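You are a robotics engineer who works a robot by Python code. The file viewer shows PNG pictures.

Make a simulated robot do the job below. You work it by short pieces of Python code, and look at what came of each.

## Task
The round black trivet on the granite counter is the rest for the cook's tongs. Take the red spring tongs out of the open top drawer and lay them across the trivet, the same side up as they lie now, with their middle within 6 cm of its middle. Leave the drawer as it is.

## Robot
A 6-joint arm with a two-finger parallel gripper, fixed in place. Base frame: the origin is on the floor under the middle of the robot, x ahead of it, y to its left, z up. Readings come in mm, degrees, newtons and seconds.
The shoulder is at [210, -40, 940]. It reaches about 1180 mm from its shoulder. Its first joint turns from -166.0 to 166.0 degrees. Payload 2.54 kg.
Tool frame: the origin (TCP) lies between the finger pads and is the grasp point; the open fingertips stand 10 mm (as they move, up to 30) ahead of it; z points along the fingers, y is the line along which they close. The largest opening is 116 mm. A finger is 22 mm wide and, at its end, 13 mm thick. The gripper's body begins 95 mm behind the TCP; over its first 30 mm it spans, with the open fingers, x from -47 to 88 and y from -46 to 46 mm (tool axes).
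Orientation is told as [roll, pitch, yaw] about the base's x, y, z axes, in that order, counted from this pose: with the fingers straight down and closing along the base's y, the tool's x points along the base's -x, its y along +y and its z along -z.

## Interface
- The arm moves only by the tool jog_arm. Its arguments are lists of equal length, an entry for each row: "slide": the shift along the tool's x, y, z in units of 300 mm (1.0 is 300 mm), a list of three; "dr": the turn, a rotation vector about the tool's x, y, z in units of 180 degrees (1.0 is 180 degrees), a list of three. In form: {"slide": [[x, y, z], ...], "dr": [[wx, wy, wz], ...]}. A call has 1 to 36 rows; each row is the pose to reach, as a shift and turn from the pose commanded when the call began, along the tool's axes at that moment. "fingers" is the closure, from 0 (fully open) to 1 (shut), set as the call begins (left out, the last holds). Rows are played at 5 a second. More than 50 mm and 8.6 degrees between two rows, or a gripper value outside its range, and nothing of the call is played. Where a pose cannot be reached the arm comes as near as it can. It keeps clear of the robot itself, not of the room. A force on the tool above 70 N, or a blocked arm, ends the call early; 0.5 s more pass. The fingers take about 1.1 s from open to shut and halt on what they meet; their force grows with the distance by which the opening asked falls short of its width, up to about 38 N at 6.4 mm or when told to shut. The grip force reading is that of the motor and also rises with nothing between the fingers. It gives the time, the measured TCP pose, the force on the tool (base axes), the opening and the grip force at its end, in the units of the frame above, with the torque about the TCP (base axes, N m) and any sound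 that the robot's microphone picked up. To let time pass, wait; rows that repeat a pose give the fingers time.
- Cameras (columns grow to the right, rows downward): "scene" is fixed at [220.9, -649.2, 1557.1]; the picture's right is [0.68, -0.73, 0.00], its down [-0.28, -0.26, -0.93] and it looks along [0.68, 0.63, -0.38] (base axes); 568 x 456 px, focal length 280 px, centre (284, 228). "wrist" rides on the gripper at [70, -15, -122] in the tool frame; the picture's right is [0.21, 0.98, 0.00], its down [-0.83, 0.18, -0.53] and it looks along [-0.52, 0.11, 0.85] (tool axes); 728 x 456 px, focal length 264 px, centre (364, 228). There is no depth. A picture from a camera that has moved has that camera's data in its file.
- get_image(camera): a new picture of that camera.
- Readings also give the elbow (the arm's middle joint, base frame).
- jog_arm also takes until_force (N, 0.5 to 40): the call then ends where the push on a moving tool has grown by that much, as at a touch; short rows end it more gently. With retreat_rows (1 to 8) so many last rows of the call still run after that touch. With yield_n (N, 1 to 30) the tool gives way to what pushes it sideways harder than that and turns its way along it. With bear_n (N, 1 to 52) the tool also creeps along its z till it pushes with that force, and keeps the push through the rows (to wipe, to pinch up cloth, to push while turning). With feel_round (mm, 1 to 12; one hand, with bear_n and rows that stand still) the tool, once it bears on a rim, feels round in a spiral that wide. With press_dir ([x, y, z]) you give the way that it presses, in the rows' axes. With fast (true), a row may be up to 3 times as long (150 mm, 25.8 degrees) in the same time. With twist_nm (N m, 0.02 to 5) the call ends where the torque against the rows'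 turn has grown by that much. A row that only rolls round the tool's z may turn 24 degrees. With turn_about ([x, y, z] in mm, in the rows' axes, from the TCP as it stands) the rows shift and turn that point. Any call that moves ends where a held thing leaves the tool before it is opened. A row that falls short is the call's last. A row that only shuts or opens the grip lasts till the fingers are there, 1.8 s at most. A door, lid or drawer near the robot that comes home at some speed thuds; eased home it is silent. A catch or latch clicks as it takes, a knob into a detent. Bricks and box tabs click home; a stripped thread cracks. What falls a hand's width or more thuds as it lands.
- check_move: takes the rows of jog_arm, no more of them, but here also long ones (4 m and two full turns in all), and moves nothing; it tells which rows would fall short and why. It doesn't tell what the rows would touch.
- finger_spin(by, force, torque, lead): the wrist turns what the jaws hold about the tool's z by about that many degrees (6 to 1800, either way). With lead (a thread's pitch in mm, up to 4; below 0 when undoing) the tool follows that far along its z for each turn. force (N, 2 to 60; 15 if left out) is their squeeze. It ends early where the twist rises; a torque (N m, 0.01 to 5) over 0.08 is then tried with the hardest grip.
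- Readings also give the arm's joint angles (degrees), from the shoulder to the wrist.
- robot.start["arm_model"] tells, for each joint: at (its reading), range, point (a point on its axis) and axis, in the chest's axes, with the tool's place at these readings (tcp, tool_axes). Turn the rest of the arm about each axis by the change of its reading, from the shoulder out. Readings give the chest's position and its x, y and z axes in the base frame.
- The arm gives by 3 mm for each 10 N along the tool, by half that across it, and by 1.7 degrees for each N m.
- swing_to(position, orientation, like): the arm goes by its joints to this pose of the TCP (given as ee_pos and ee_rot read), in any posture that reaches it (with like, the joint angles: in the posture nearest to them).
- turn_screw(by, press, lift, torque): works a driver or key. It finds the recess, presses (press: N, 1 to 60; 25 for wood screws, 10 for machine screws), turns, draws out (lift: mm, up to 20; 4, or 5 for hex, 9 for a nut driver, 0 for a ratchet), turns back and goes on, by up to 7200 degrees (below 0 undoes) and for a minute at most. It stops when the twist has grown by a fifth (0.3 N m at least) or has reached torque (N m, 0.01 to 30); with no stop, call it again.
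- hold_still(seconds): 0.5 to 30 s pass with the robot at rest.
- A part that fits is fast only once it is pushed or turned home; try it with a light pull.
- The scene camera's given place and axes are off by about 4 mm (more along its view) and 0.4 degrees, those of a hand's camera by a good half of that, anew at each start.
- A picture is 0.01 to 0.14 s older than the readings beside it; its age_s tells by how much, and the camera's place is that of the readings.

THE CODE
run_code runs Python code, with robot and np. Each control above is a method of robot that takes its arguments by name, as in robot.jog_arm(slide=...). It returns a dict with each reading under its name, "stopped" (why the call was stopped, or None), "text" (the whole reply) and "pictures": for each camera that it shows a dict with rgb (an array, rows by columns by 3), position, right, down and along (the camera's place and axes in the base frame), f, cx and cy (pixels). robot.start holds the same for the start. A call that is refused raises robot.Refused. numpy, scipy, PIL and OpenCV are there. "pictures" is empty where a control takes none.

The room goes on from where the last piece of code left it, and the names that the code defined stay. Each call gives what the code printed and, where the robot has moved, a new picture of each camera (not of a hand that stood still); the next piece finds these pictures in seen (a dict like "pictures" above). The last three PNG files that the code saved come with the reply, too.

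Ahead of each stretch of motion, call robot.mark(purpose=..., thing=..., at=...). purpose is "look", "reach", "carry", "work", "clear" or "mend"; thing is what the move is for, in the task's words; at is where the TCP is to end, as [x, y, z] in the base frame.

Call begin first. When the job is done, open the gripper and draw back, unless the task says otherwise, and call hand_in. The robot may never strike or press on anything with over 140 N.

Request:
begin()

```text
The code runs in /workdir/runs/start0.
clock: 0.0
ee_pos: [375.7, 115.5, 1131.8]
ee_rot: [0.1, -0.1, 0.1]
force: [-0.2, -0.8, 0.0]
ft_torque: [-0.01, 0.01, 0.02]
width: 116.0
grip_force: 0.1
joint angles: [-43.2, -35.9, 0.0, 78.7, 0.0, 90.0, 43.2]
elbow: [16.0, -216.8, 1299.6]
chest position: [211.2, -1.1, 939.0]
chest axes: [[1.0, 0.0, -0.0004], [0.0, 1.0, 0.0003], [0.0004, -0.0003, 1.0]]
at 0 s; pictures: scene, wrist
```

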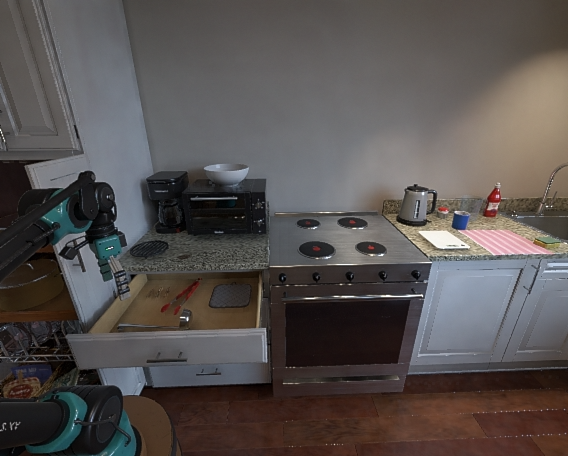

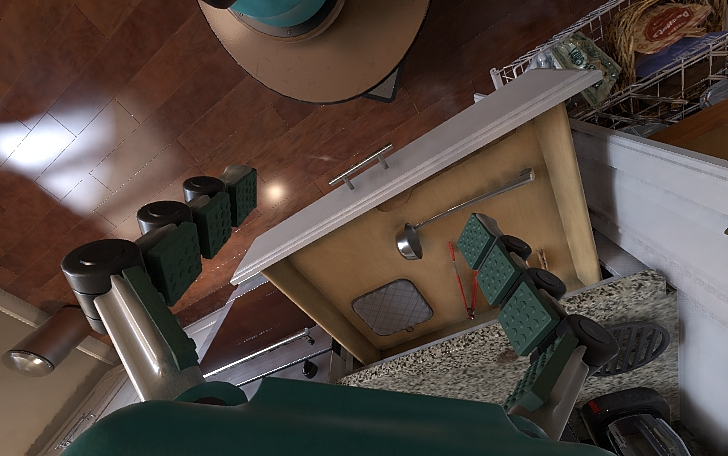

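```python
from PIL import Image
import cv2
S=robot.start
print({k:v for k,v in S.items() if k not in('pictures',)})
for c,p in S['pictures'].items():
    print(c,{k:v for k,v in p.items() if k!='rgb'})
def crop(p,box,s,name):
    im=Image.fromarray(p['rgb']).crop(box)
    im=im.resize((im.width*s,im.height*s),Image.LANCZOS); im.save(name)
P0=S['pictures']
crop(P0['scene'],(60,200,290,380),5,'a.png')
crop(P0['wrist'],(380,130,700,420),4,'b.png')
```

```text
{'stopped': None, 'text': 'clock: 0.0\nee_pos: [375.7, 115.5, 1131.8]\nee_rot: [0.1, -0.1, 0.1]\nforce: [-0.2, -0.8, 0.0]\nft_torque: [-0.01, 0.01, 0.02]\nwidth: 116.0\ngrip_force: 0.1\njoint angles: [-43.2, -35.9, 0.0, 78.7, 0.0, 90.0, 43.2]\nelbow: [16.0, -216.8, 1299.6]\nchest position: [211.2, -1.1, 939.0]\nchest axes: [[1.0, 0.0, -0.0004], [0.0, 1.0, 0.0003], [0.0004, -0.0003, 1.0]]', 'clock': 0.0, 'ee_pos': [375.7, 115.5, 1131.8], 'ee_rot': [0.1, -0.1, 0.1], 'force': [-0.2, -0.8, 0.0], 'ft_torque': [-0.01, 0.01, 0.02], 'width': 116.0, 'grip_force': 0.1, 'joint angles': [-43.2, -35.9, 0.0, 78.7, 0.0, 90.0, 43.2], 'elbow': [16.0, -216.8, 1299.6], 'chest position': [211.2, -1.1, 939.0], 'chest axes': [[1.0, 0.0, -0.0004], [0.0, 1.0, 0.0003], [0.0004, -0.0003, 1.0]], 'arm_model': {'at': [-43.2, -35.86, 0.0, 78.69, 0.02, 89.97, 43.19], 'range': [[-164.0, 164.0], [-52.0, 84.0], [0.0, 0.0], [28.0, 167.0], [-164.0, 164.0], [-115.0, 115.0], [-172.0, 172.0]], 'point': [[-0.3, -39.8, -159.2], [-0.4, -39.7, 0.8], [-57.5, -93.2, 109.0], [-190.6, -218.1, 361.6], [91.5, 46.9, 439.1], [164.4, 115.4, 439.1], [164.4, 115.4, 374.1]], 'axis': [[0.0004, -0.0003, -1.0], [0.0, 0.0, 0.0], [0.0, 0.0, 0.0], [0.0, 0.0, 0.0], [0.7289, 0.6846, 0.0001], [-0.6846, 0.7289, -0.0001], [0.0005, 0.0003, -1.0]], 'slides': [False, False, False, False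, False, False, False], 'tcp': [164.5, 115.4, 194.1], 'tool_axes': [[-1.0, -0.0002, -0.0005], [-0.0002, 1.0, 0.0003], [0.0005, 0.0003, -1.0]]}}
scene {'position': array([ 220.9, -649.2, 1557.1]), 'right': array([ 0.6807, -0.7325,  0.    ]), 'down': array([-0.2777, -0.258 , -0.9254]), 'along': array([ 0.6779,  0.6299, -0.3791]), 'f': 280.0, 'cx': 284.0, 'cy': 228.0, 'age_s': 0.032}
wrist {'position': array([ 305.8,   97.7, 1253.6]), 'right': array([-2.163e-01,  9.764e-01, -4.000e-04]), 'down': array([0.8253, 0.1831, 0.5342]), 'along': array([ 0.5216,  0.1151, -0.8454]), 'f': 263.5, 'cx': 364.0, 'cy': 228.0, 'age_s': 0.037}
at 0 s; pictures: a.png, b.png
```

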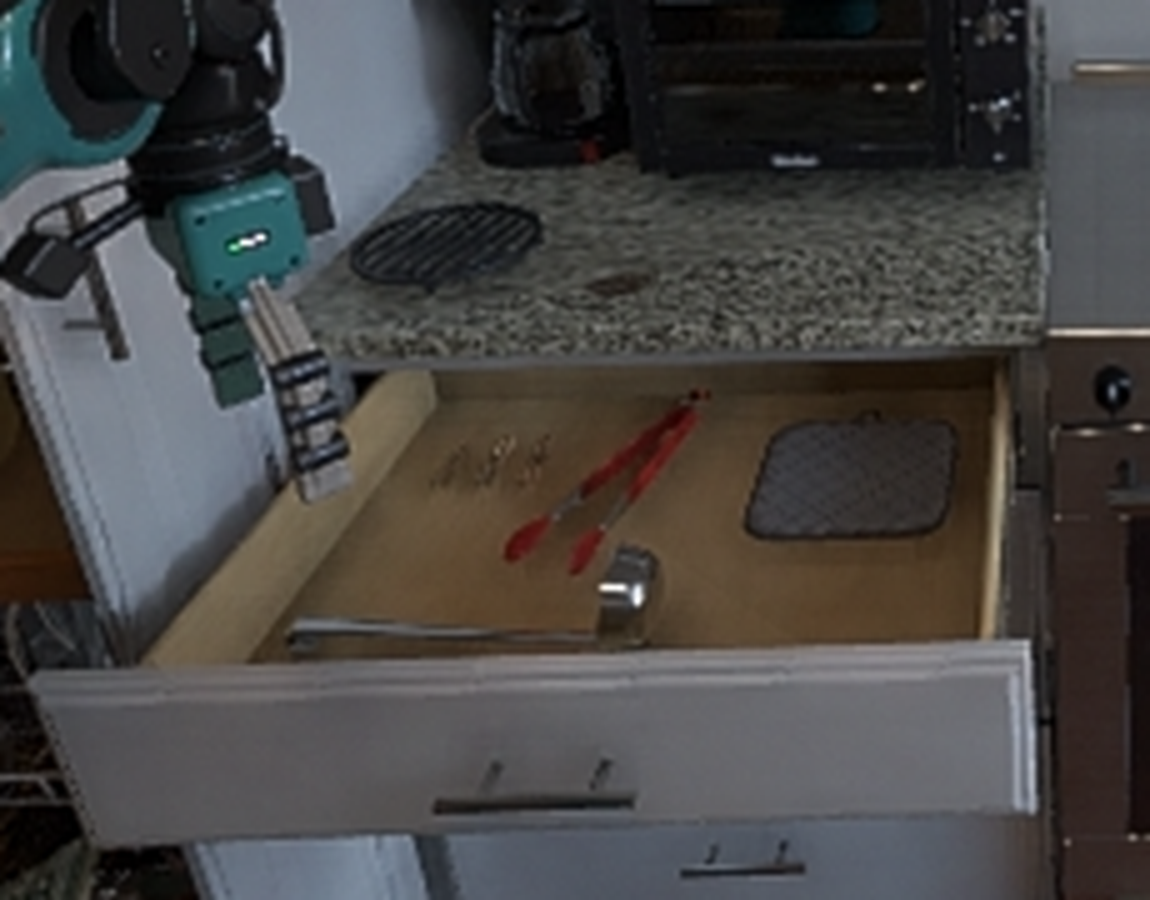

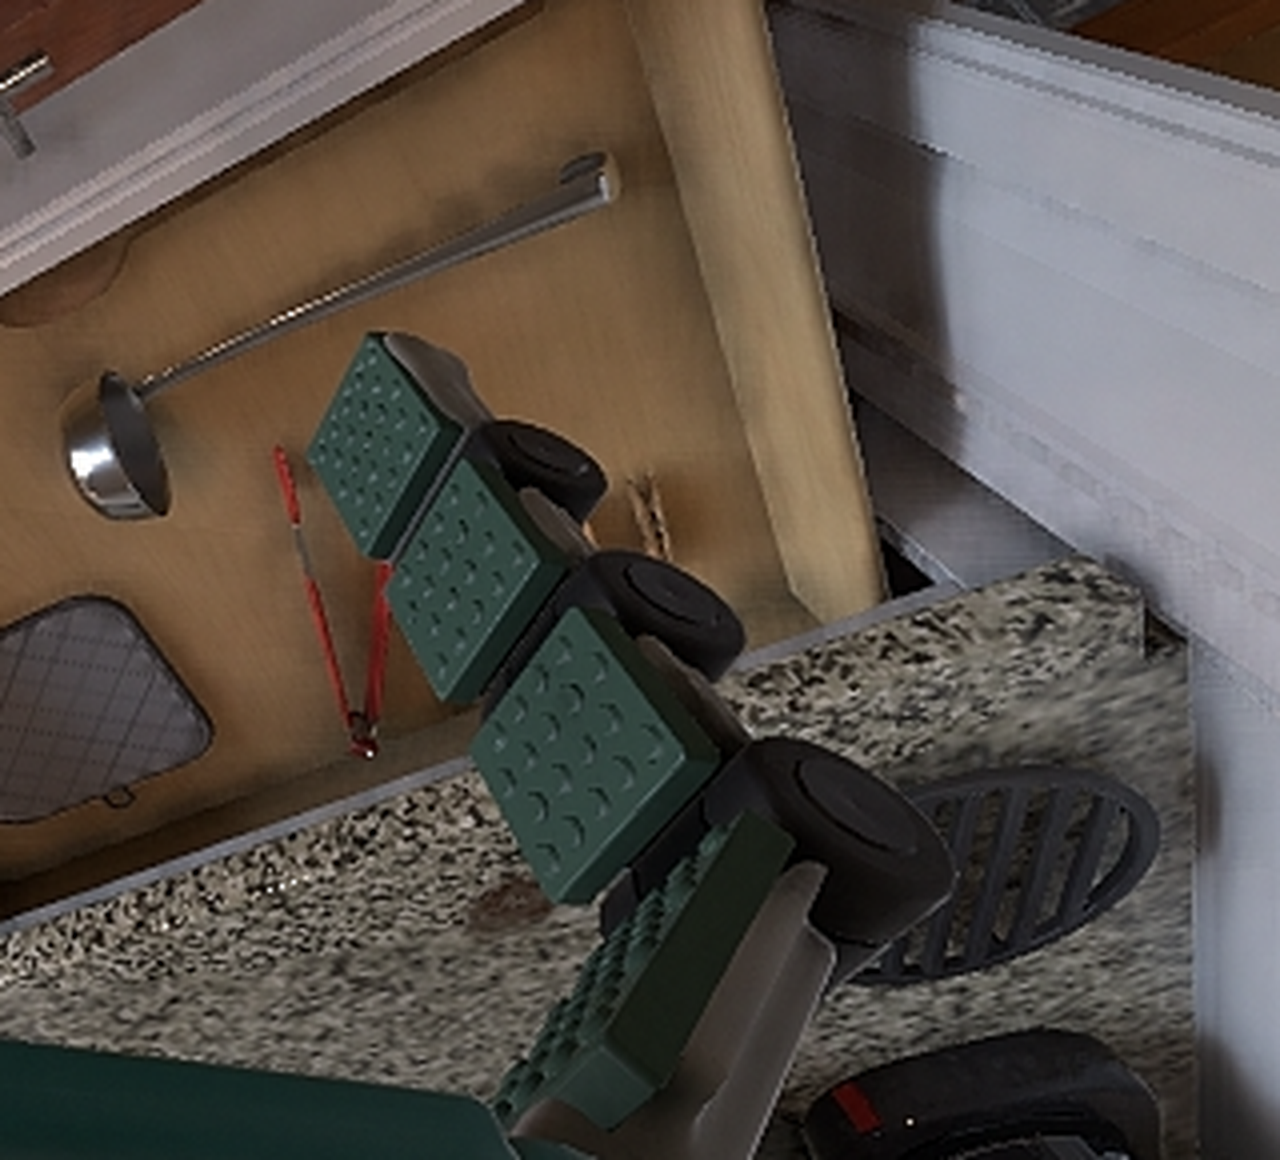

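```python
def ray(p,u,v):
    d=np.array(p['along'])+np.array(p['right'])*(u-p['cx'])/p['f']+np.array(p['down'])*(v-p['cy'])/p['f']
    return np.array(p['position'],float),d/np.linalg.norm(d)
def tri(*obs):
    A=np.zeros((3,3));b=np.zeros(3);R=[]
    for p,u,v in obs:
        o,d=ray(p,u,v);M=np.eye(3)-np.outer(d,d);A+=M;b+=M@o;R.append((o,M))
    x=np.linalg.solve(A,b)
    return x.round(1),[round(float(np.linalg.norm(M@(x-o))),1) for o,M in R]
def onz(p,u,v,z):
    o,d=ray(p,u,v);return (o+d*(z-o[2])/d[2]).round(1)
def proj(p,x):
    d=np.array(x,float)-p['position'];a=d@p['along']
    return np.array([p['cx']+p['f']*(d@p['right'])/a,p['cy']+p['f']*(d@p['down'])/a])
sc=lambda u,v:(P0['scene'],60+u/5,200+v/5)
wr=lambda u,v:(P0['wrist'],380+u/4,130+v/4)
print('hinge',tri(sc(698,398),wr(362,748)))
print('rtip',tri(sc(577,573),wr(279,449)))
print('r red start',tri(sc(630,500),wr(308,577)))
print('ladle end',tri(sc(293,628),wr(606,185)))
print('potholder loop',tri(sc(869,414),wr(120,800)))
print('stain',tri(sc(617,286),wr(512,906)))
print('coffee switch',tri(sc(591,151),wr(856,1106)))
print('drawer front L',tri(sc(33,675),(P0['wrist'],601,72)))
print('drawer front R',tri(sc(1030,645),(P0['wrist'],232,283)))
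crop(P0['scene'],(110,215,210,275),10,'a.png')
crop(P0['scene'],(140,265,220,335),12,'b.png')
```

```text
hinge (array([837.3, 524.1, 755.7]), [1.6, 1.6])
rtip (array([623.8, 380.2, 734.5]), [2.4, 2.4])
r red start (array([706.1, 431.3, 743.9]), [0.1, 0.1])
ladle end (array([424.9, 468. , 750.9]), [1.6, 1.6])
potholder loop (array([949.2, 383.2, 742.8]), [0.6, 0.6])
stain (array([767.1, 520.2, 916.8]), [1.7, 1.7])
coffee switch (array([905.4, 830.9, 926.7]), [1.6, 1.6])
drawer front L (array([257.1, 388.8, 868.1]), [5.0, 5.0])
drawer front R (array([738.2, -81.9, 861.9]), [2.8, 2.8])
at 0 s; pictures: a.png, b.png
```

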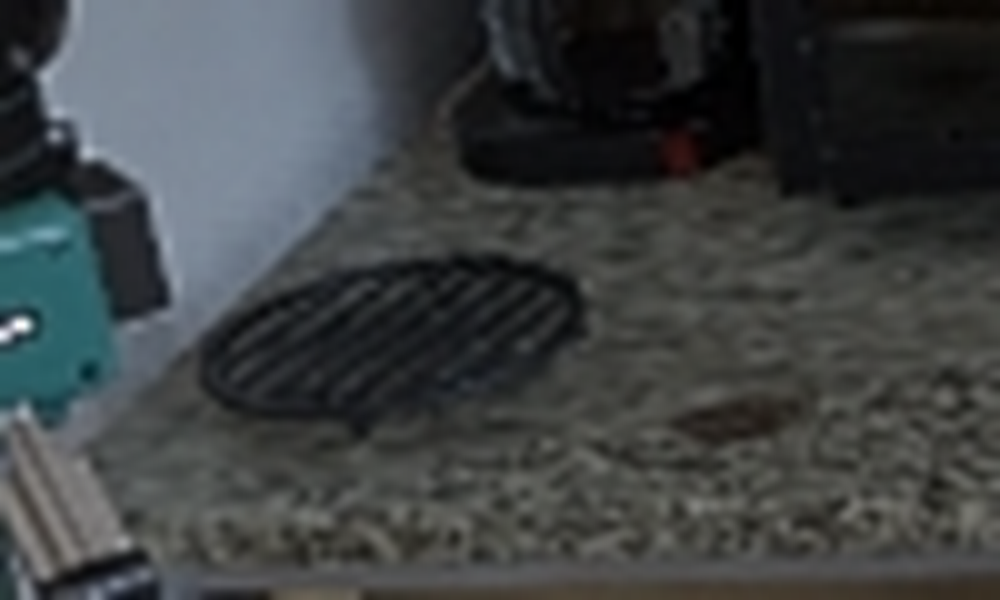

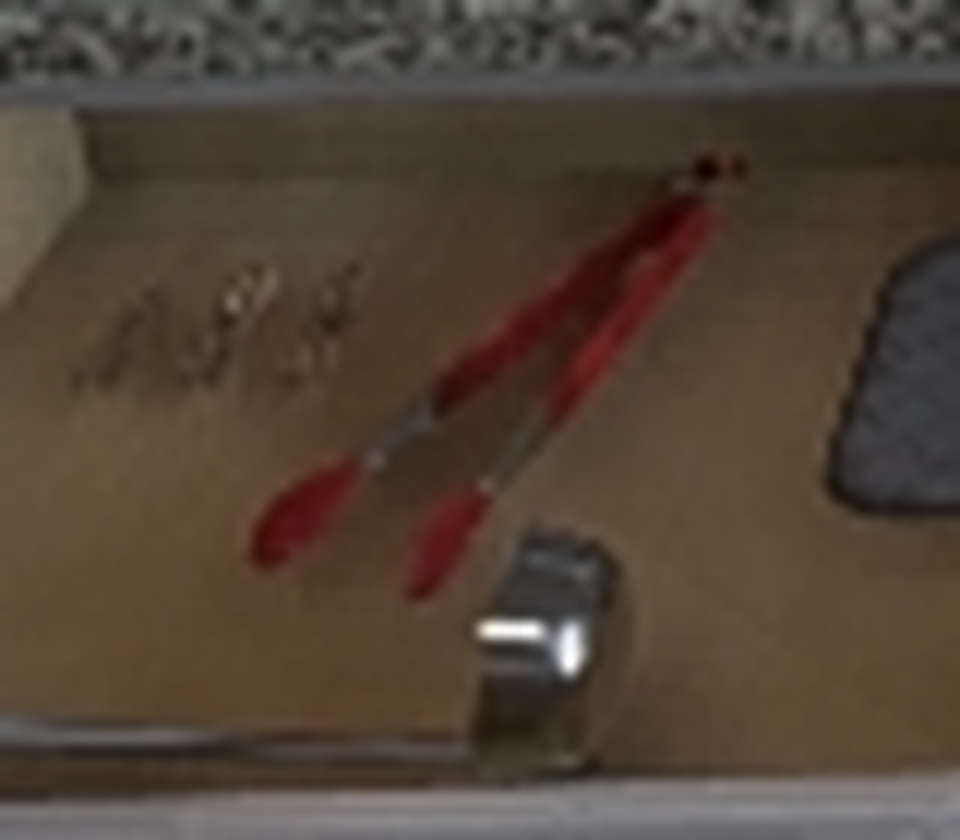

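```python
from PIL import ImageDraw
def rect(p,z,x0,x1,y0,y1,s=1.5,grid=50):
    # picture: up=+x, left=+y
    H=int((x1-x0)*s);W=int((y1-y0)*s)
    X=x1-(np.arange(H)+.5)/s;Y=y1-(np.arange(W)+.5)/s
    XX,YY=np.meshgrid(X,Y,indexing='ij')
    D=np.stack([XX,YY,np.full_like(XX,z)],-1)-p['position']
    a=D@p['along']
    u=p['cx']+p['f']*(D@p['right'])/a-.5;v=p['cy']+p['f']*(D@p['down'])/a-.5
    u[a<=0]=-10
    im=Image.fromarray(cv2.remap(p['rgb'],u.astype('f4'),v.astype('f4'),cv2.INTER_CUBIC))
    im=im.point(lambda t:int(255*(t/255)**0.7))
    d=ImageDraw.Draw(im,'RGBA')
    for x in range(int(np.ceil(x0/grid)*grid),int(x1),grid):
        d.line([(0,(x1-x)*s),(W,(x1-x)*s)],fill=(0,255,255,70));d.text((2,(x1-x)*s),str(x),fill=(255,255,0))
    for y in range(int(np.ceil(y0/grid)*grid),int(y1),grid):
        d.line([((y1-y)*s,0),((y1-y)*s,H)],fill=(0,255,255,70));d.text(((y1-y)*s,2),str(y),fill=(255,255,0))
    return im
rect(P0['scene'],745,400,1000,200,800).save('a.png')
rect(P0['scene'],915,450,1100,300,1000).save('b.png')
rect(P0['wrist'],915,450,1100,300,1000).save('c.png')
```

```text
at 0 s; pictures: a.png, b.png, c.png
```

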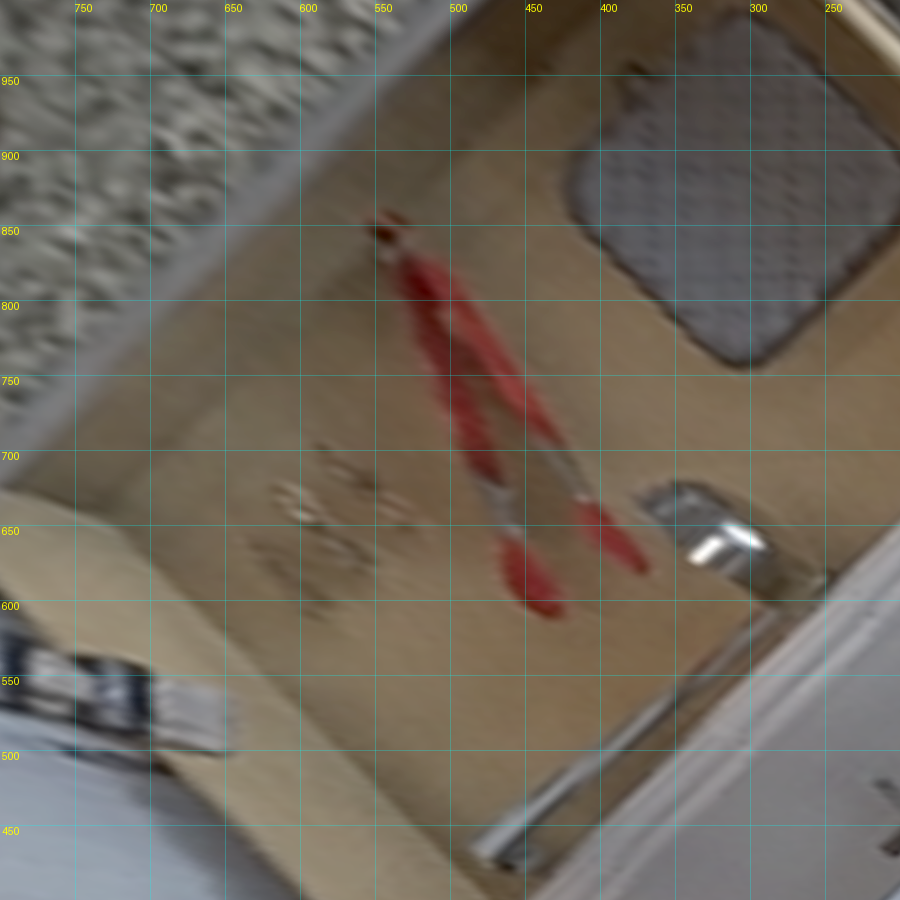

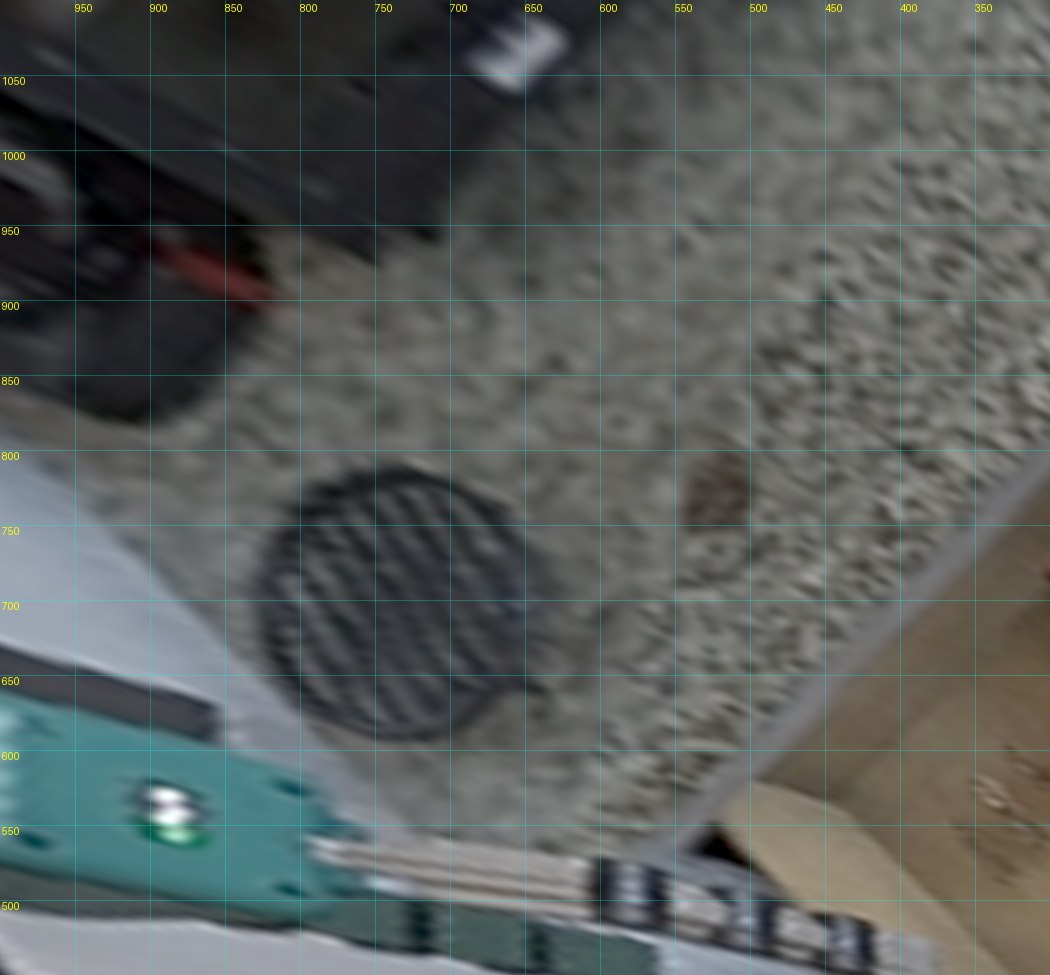

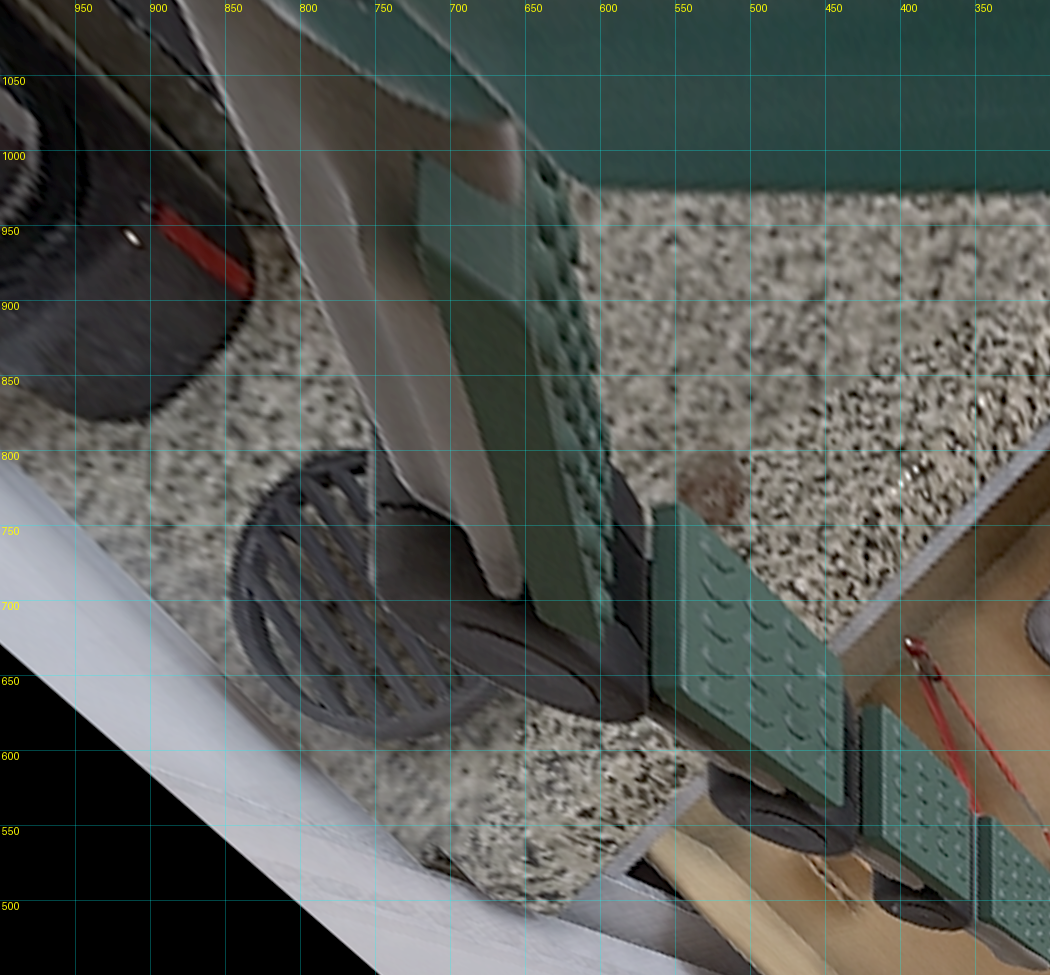

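```python
from scipy.spatial.transform import Rotation as Ro, Slerp
R0=np.diag([-1.,1,-1])
def Rof(rpy): return Ro.from_euler('xyz',rpy,degrees=True).as_matrix()@R0
def overlay(p,box,s,polys,name,gam=0.65):
    im=Image.fromarray(p['rgb']).crop(box);im=im.resize((im.width*s,im.height*s),Image.LANCZOS).point(lambda t:int(255*(t/255)**gam))
    d=ImageDraw.Draw(im)
    for pts,col in polys:
        q=[tuple((proj(p,x)-np.array(box[:2]))*s) for x in pts]
        if len(q)==1: d.ellipse([q[0][0]-3,q[0][1]-3,q[0][0]+3,q[0][1]+3],outline=col)
        else: d.line(q,fill=col)
    im.save(name)
# average several scene pictures to lower the grain
def avg(cam,n=6):
    ps=[robot.get_image(camera=cam)['pictures'][cam] for i in range(n)]
    p=dict(ps[-1]);p['rgb']=np.mean([q['rgb'].astype(float) for q in ps],0).round().astype('u1');return p
A0={c:avg(c) for c in('scene','wrist')}
R=Rof(S['ee_rot']);T=np.array(S['ee_pos'])
t=lambda x,y,z:T+R@np.array([x,y,z])
pol=[([t(0,0,10),t(0,0,-246)],'yellow'),([t(70,-15,-122)],'red')]
for z in(-95,-125): pol.append(([t(-47,-46,z),t(88,-46,z),t(88,46,z),t(-47,46,z),t(-47,-46,z)],'cyan'))
for z in(-150,-180,-210,-246): pol.append(([t(-70,0,z),t(0,0,z)],'magenta'));pol.append(([t(-50,0,z)],'magenta'))
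overlay(A0['scene'],(40,165,150,310),8,pol,'a.png')
# counter height by texture match
for z in range(895,935,3):
    a=np.array(rect(A0['scene'],z,720,950,330,560,0.5,10000).convert('L'),float);b=np.array(rect(A0['wrist'],z,720,950,330,560,0.5,10000).convert('L'),float)
    f=lambda a:cv2.GaussianBlur(a,(0,0),2)-cv2.GaussianBlur(a,(0,0),6)
    a=f(a)[5:90,10:85];b=f(b)
    m=cv2.matchTemplate(b.astype('f4'),a.astype('f4'),cv2.TM_CCOEFF_NORMED)
    i=np.unravel_index(m.argmax(),m.shape);print(z,round(m.max(),2),(i[0]-5)*2,(i[1]-10)*2)
overlay(A0['scene'],(0,130,290,400),4,[],'b.png')
```

```text
895 0.68 -10 8
898 0.74 -10 6
901 0.76 -8 4
904 0.78 -6 2
907 0.79 -4 0
910 0.81 -4 -2
913 0.82 -2 -4
916 0.82 0 -6
919 0.82 2 -8
922 0.82 4 -10
925 0.81 6 -12
928 0.8 8 -14
931 0.77 10 -16
934 0.72 12 -16
at 0 s; pictures: a.png, b.png
```

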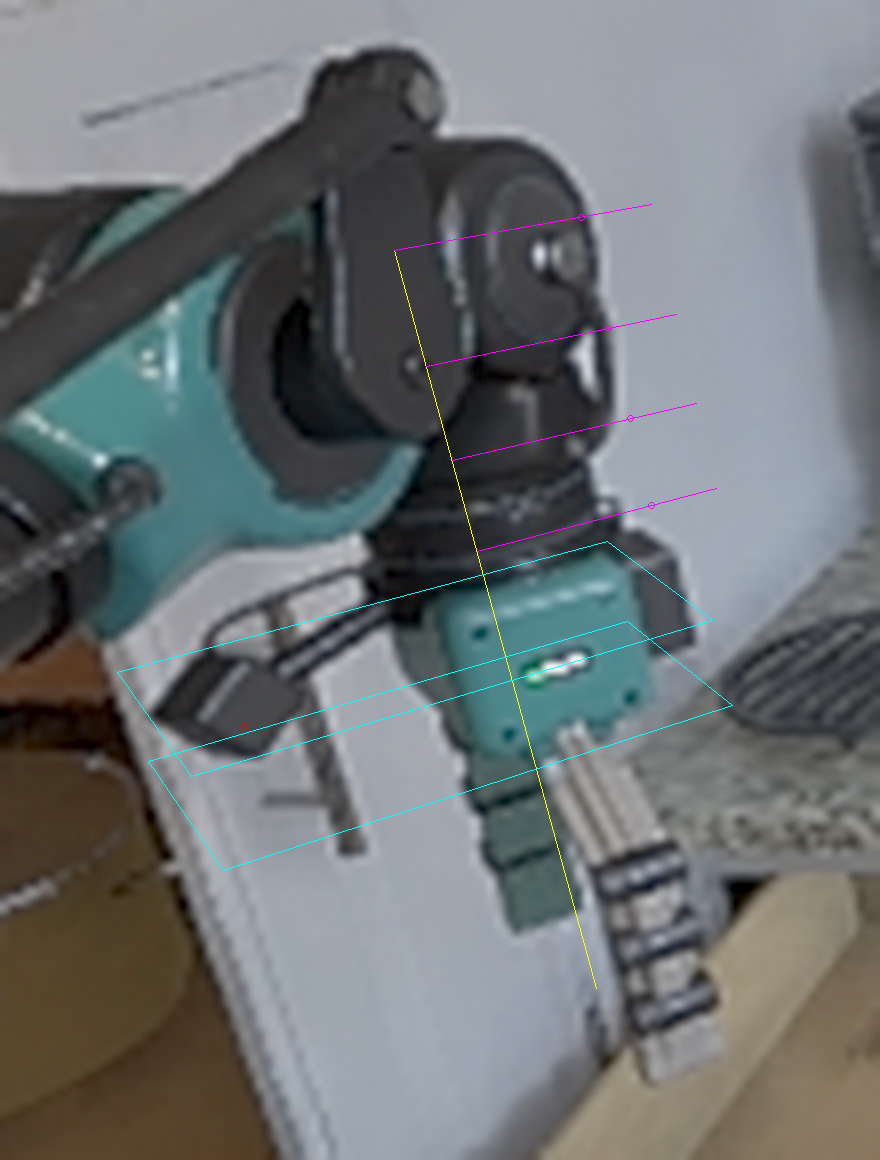

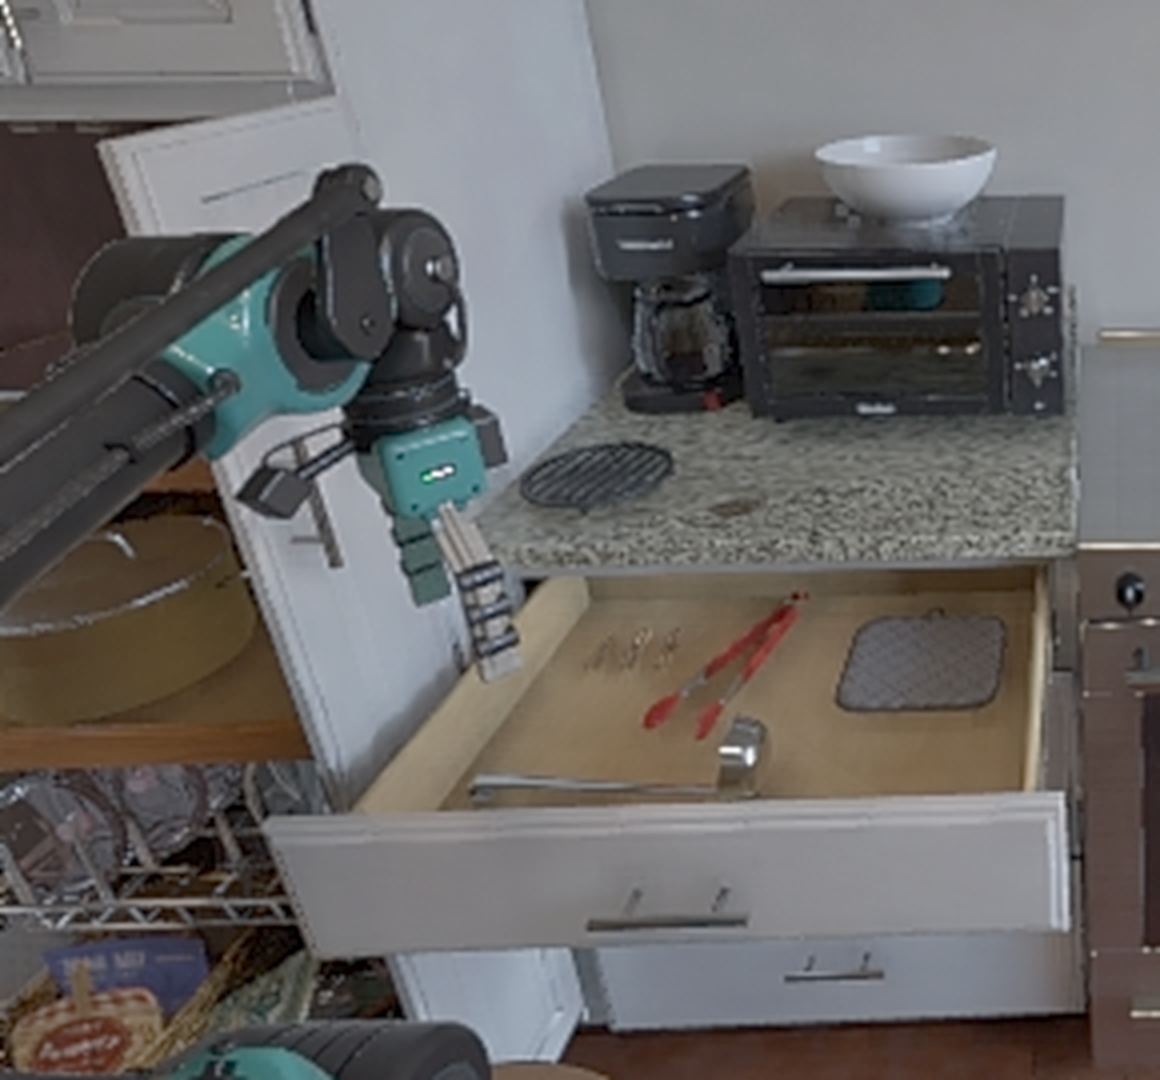

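```python
def Rht(head,tilt): return Rof([0,-tilt,head])
print(Rht(30,20).round(3))
cur={'p':np.array(S['ee_pos'],float),'R':Rof(S['ee_rot'])}
def rows_for(path,R1,step=40,rstep=6.5,rot_span=(0,1),nmin=2):
    # path: dense list of TCP positions from the present pose; eased timing
    path=np.array(path,float);s=np.r_[0,np.cumsum(np.linalg.norm(np.diff(path,axis=0),axis=1))]
    rv=Ro.from_matrix(cur['R'].T@R1).as_rotvec()
    for n in range(nmin,37):
        u=np.arange(0,n+1)/n;e=0.3*u+0.7*(3*u**2-2*u**3)
        P=np.stack([np.interp(e*s[-1],s,path[:,i]) for i in range(3)],1)
        w=np.clip((e-rot_span[0])/(rot_span[1]-rot_span[0]),0,1)
        if np.linalg.norm(np.diff(P,axis=0),axis=1).max()<=step and np.diff(w).max()*np.degrees(np.linalg.norm(rv))<=rstep:break
    return dict(slide=((P[1:]-cur['p'])@cur['R']/300).tolist(),dr=(w[1:,None]*rv/np.pi).tolist())
def bez(*pts):
    from math import comb
    pts=np.array(pts,float);n=len(pts)-1;u=np.linspace(0,1,200)[:,None]
    return sum(comb(n,i)*u**i*(1-u)**(n-i)*pts[i] for i in range(n+1))
def play(rows,**k):
    r=robot.jog_arm(**rows,**k);cur['p']=np.array(r['ee_pos'],float);cur['R']=Rof(r['ee_rot']);print(r['text']);return r
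Rg=Rht(30,20);G=np.array([722,465,745.]);pre=G-Rg[:,2]*140
path=bez(cur['p'],pre-Rg[:,2]*200,pre)
rows=rows_for(path,Rg,step=46);print(pre,len(rows['slide']))
print(robot.check_move(**rows)['text'])
```

```text
[[-0.814 -0.5    0.296]
 [-0.47   0.866  0.171]
 [-0.342  0.    -0.94 ]]
[680.53226142 441.05858997 876.55696691] 16
every row is in reach
at 0 s; pictures: scene, wrist
```

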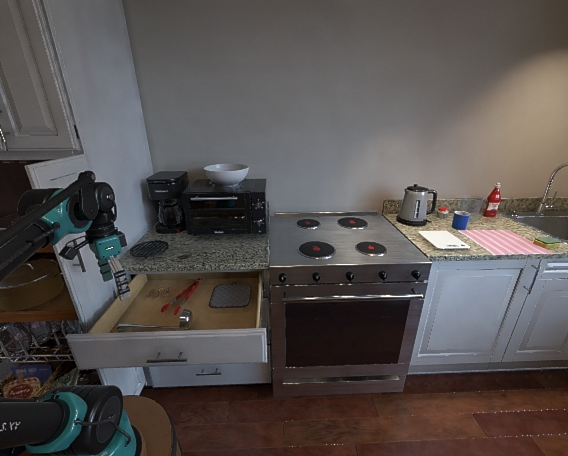

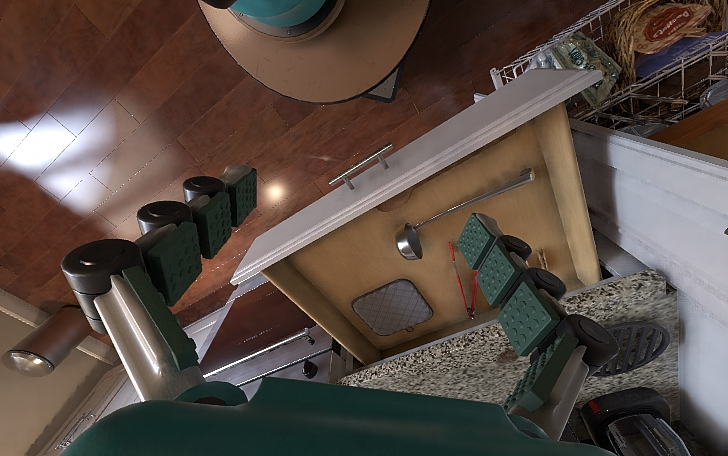

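```python
def samp(p,X):
    D=X-p['position'];a=D@p['along']
    u=p['cx']+p['f']*(D@p['right'])/a-.5;v=p['cy']+p['f']*(D@p['down'])/a-.5
    return cv2.remap(p['rgb'],u.astype('f4'),v.astype('f4'),cv2.INTER_CUBIC)
ed=np.array([np.cos(np.radians(45.6)),np.sin(np.radians(45.6)),0]);el=np.array([-ed[1],ed[0],0])
def vplane(p,d,s=2):
    L,Z=np.meshgrid(np.arange(150,-550,-1/s),np.arange(950,840,-1/s))
    return samp(p,d*ed+L[...,None]*el+Z[...,None]*np.array([0,0,1.]))
ims=[]
for d in(800,890): ims+= [vplane(A0['scene'],d),vplane(A0['wrist'],d)]
Image.fromarray(np.vstack(ims)).save('a.png')
```

```text
at 0 s; pictures: a.png
```

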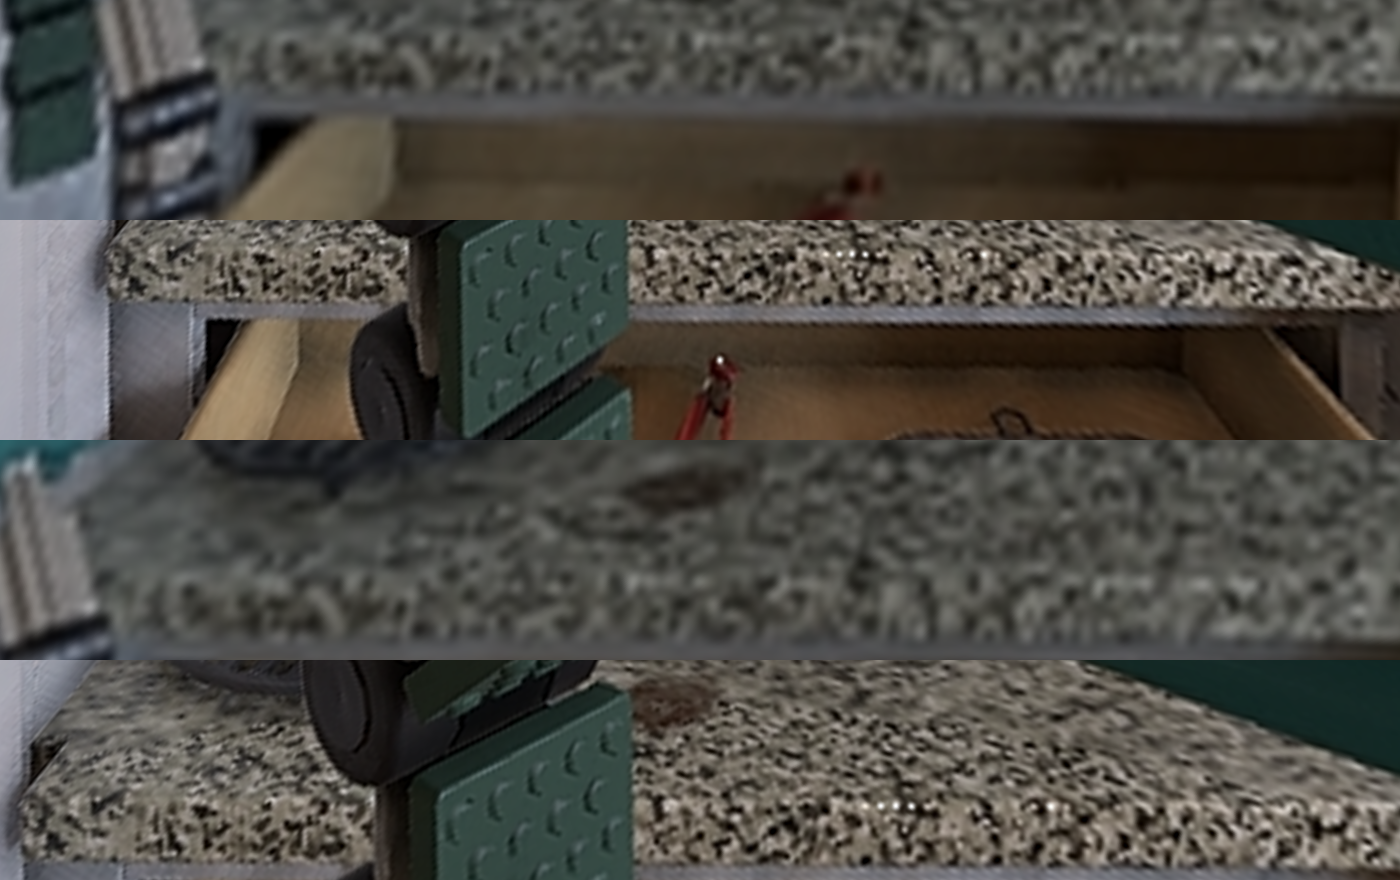

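```python
g=lambda im:cv2.cvtColor(im,cv2.COLOR_RGB2GRAY).astype('f4')
f=lambda a:cv2.GaussianBlur(a,(0,0),4)-cv2.GaussianBlur(a,(0,0),12)
for d in range(800,891,10):
    a=f(g(vplane(A0['scene'],d)));b=f(g(vplane(A0['wrist'],d)))
    r0=int(40+(d-800)/90*105);out=[]
    for c0,c1 in((230,360),(700,1000),(1000,1300)):
        m=cv2.matchTemplate(b[r0-20:r0+62,c0-50:c1+50],a[r0:r0+42,c0:c1],cv2.TM_CCOEFF_NORMED)
        i=np.unravel_index(m.argmax(),m.shape);out.append((round(float(m.max()),2),(i[0]-20)/2,(i[1]-50)/2))
    print(d,out)
print(G@ed,pre@ed,np.array([840,530,0])@ed,np.array([608,402,0])@ed)
```

```text
800 [(0.81, np.float64(-5.0), np.float64(-14.0)), (0.8, np.float64(-3.5), np.float64(-19.0)), (0.84, np.float64(-3.0), np.float64(-21.0))]
810 [(0.82, np.float64(-4.5), np.float64(-11.5)), (0.8, np.float64(-3.0), np.float64(-13.5)), (0.85, np.float64(-2.5), np.float64(-14.5))]
820 [(0.83, np.float64(-4.0), np.float64(-9.5)), (0.79, np.float64(-2.5), np.float64(-8.5)), (0.84, np.float64(-2.0), np.float64(-8.0))]
830 [(0.82, np.float64(-3.5), np.float64(-7.0)), (0.76, np.float64(-1.5), np.float64(-3.0)), (0.8, np.float64(-1.5), np.float64(-1.0))]
840 [(0.8, np.float64(-2.5), np.float64(-4.5)), (0.73, np.float64(-1.0), np.float64(2.0)), (0.77, np.float64(-0.5), np.float64(5.5))]
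850 [(0.78, np.float64(-1.5), np.float64(-1.5)), (0.67, np.float64(-0.5), np.float64(7.5)), (0.72, np.float64(0.0), np.float64(12.5))]
860 [(0.78, np.float64(-1.0), np.float64(2.0)), (0.61, np.float64(0.0), np.float64(13.0)), (0.67, np.float64(0.5), np.float64(19.0))]
870 [(0.78, np.float64(-0.5), np.float64(5.0)), (0.57, np.float64(0.5), np.float64(19.0)), (0.6, np.float64(1.0), np.float64(25.0))]
880 [(0.76, np.float64(0.5), np.float64(7.5)), (0.53, np.float64(1.5), np.float64(24.5)), (0.17, np.float64(2.5), np.float64(7.0))]
890 [(0.73, np.float64(1.0), np.float64(10.5)), (0.21, np.float64(1.5), np.float64(25.0)), (0.18, np.float64(4.5), np.float64(13.5))]
837.3867278799033 791.2677880000159 966.3877262366127 712.6133282445131
at 0 s; pictures: none, as the robot has not moved
```

```python
Rg=Rht(30,35);G=np.array([715,461,745.]);pre=G-Rg[:,2]*145
path=bez(cur['p'],pre-Rg[:,2]*170,pre)
rows=rows_for(path,Rg,step=46);print(pre,len(rows['slide']))
c=robot.check_move(**rows)['text'];print(c)
if 'every row' in c:
    robot.mark(purpose='reach',thing='red spring tongs',at=pre.round().tolist())
    r=play(rows,fingers=0.3)
```

```text
[642.97389409 419.41570836 863.77704642] 15
every row is in reach
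clock: 4.0
ee_pos: [640.5, 419.3, 866.0]
ee_rot: [0.0, -35.0, 29.8]
force: [0.7, -0.5, 0.2]
ft_torque: [0.02, 0.0, 0.0]
width: 81.0
grip_force: 0.0
joint angles: [-51.6, 17.8, 0.0, 138.7, -14.5, 57.8, 26.0]
elbow: [297.3, 65.9, 1363.3]
joints allow a turn about the tool's z of: [140.0, -190.0]
chest position: [210.6, 0.6, 939.9]
chest axes: [[1.0, 0.0, -0.0007], [0.0, 1.0, -0.0008], [0.0007, 0.0008, 1.0]]
at 4 s; pictures: scene, wrist
```

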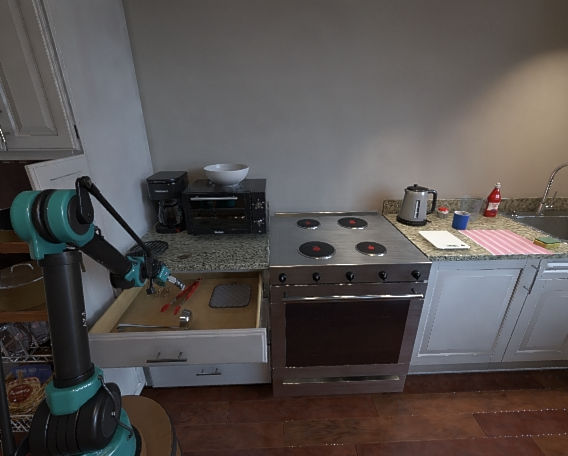

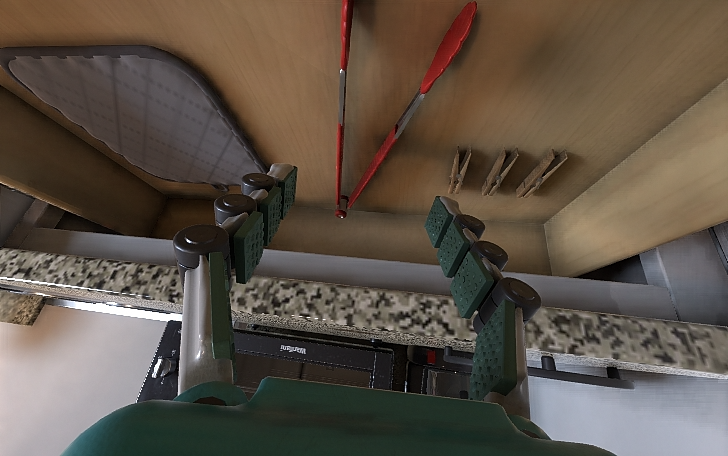

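```python
A1={c:avg(c) for c in('scene','wrist')}
print({k:v for k,v in A1['wrist'].items() if k!='rgb'})
overlay(A1['wrist'],(260,0,580,260),4,[],'a.png')
overlay(A0['wrist'],(420,220,600,340),7,[],'b.png')
overlay(A1['scene'],(100,230,240,340),8,[],'c.png')
```

```text
{'position': array([538.8, 343.3, 924.9]), 'right': array([-0.6372,  0.7607, -0.1239]), 'down': array([0.2317, 0.3424, 0.9105]), 'along': array([ 0.7351,  0.5515, -0.3944]), 'f': 263.5, 'cx': 364.0, 'cy': 228.0, 'age_s': 0.039}
at 4 s; pictures: a.png, b.png, c.png
```

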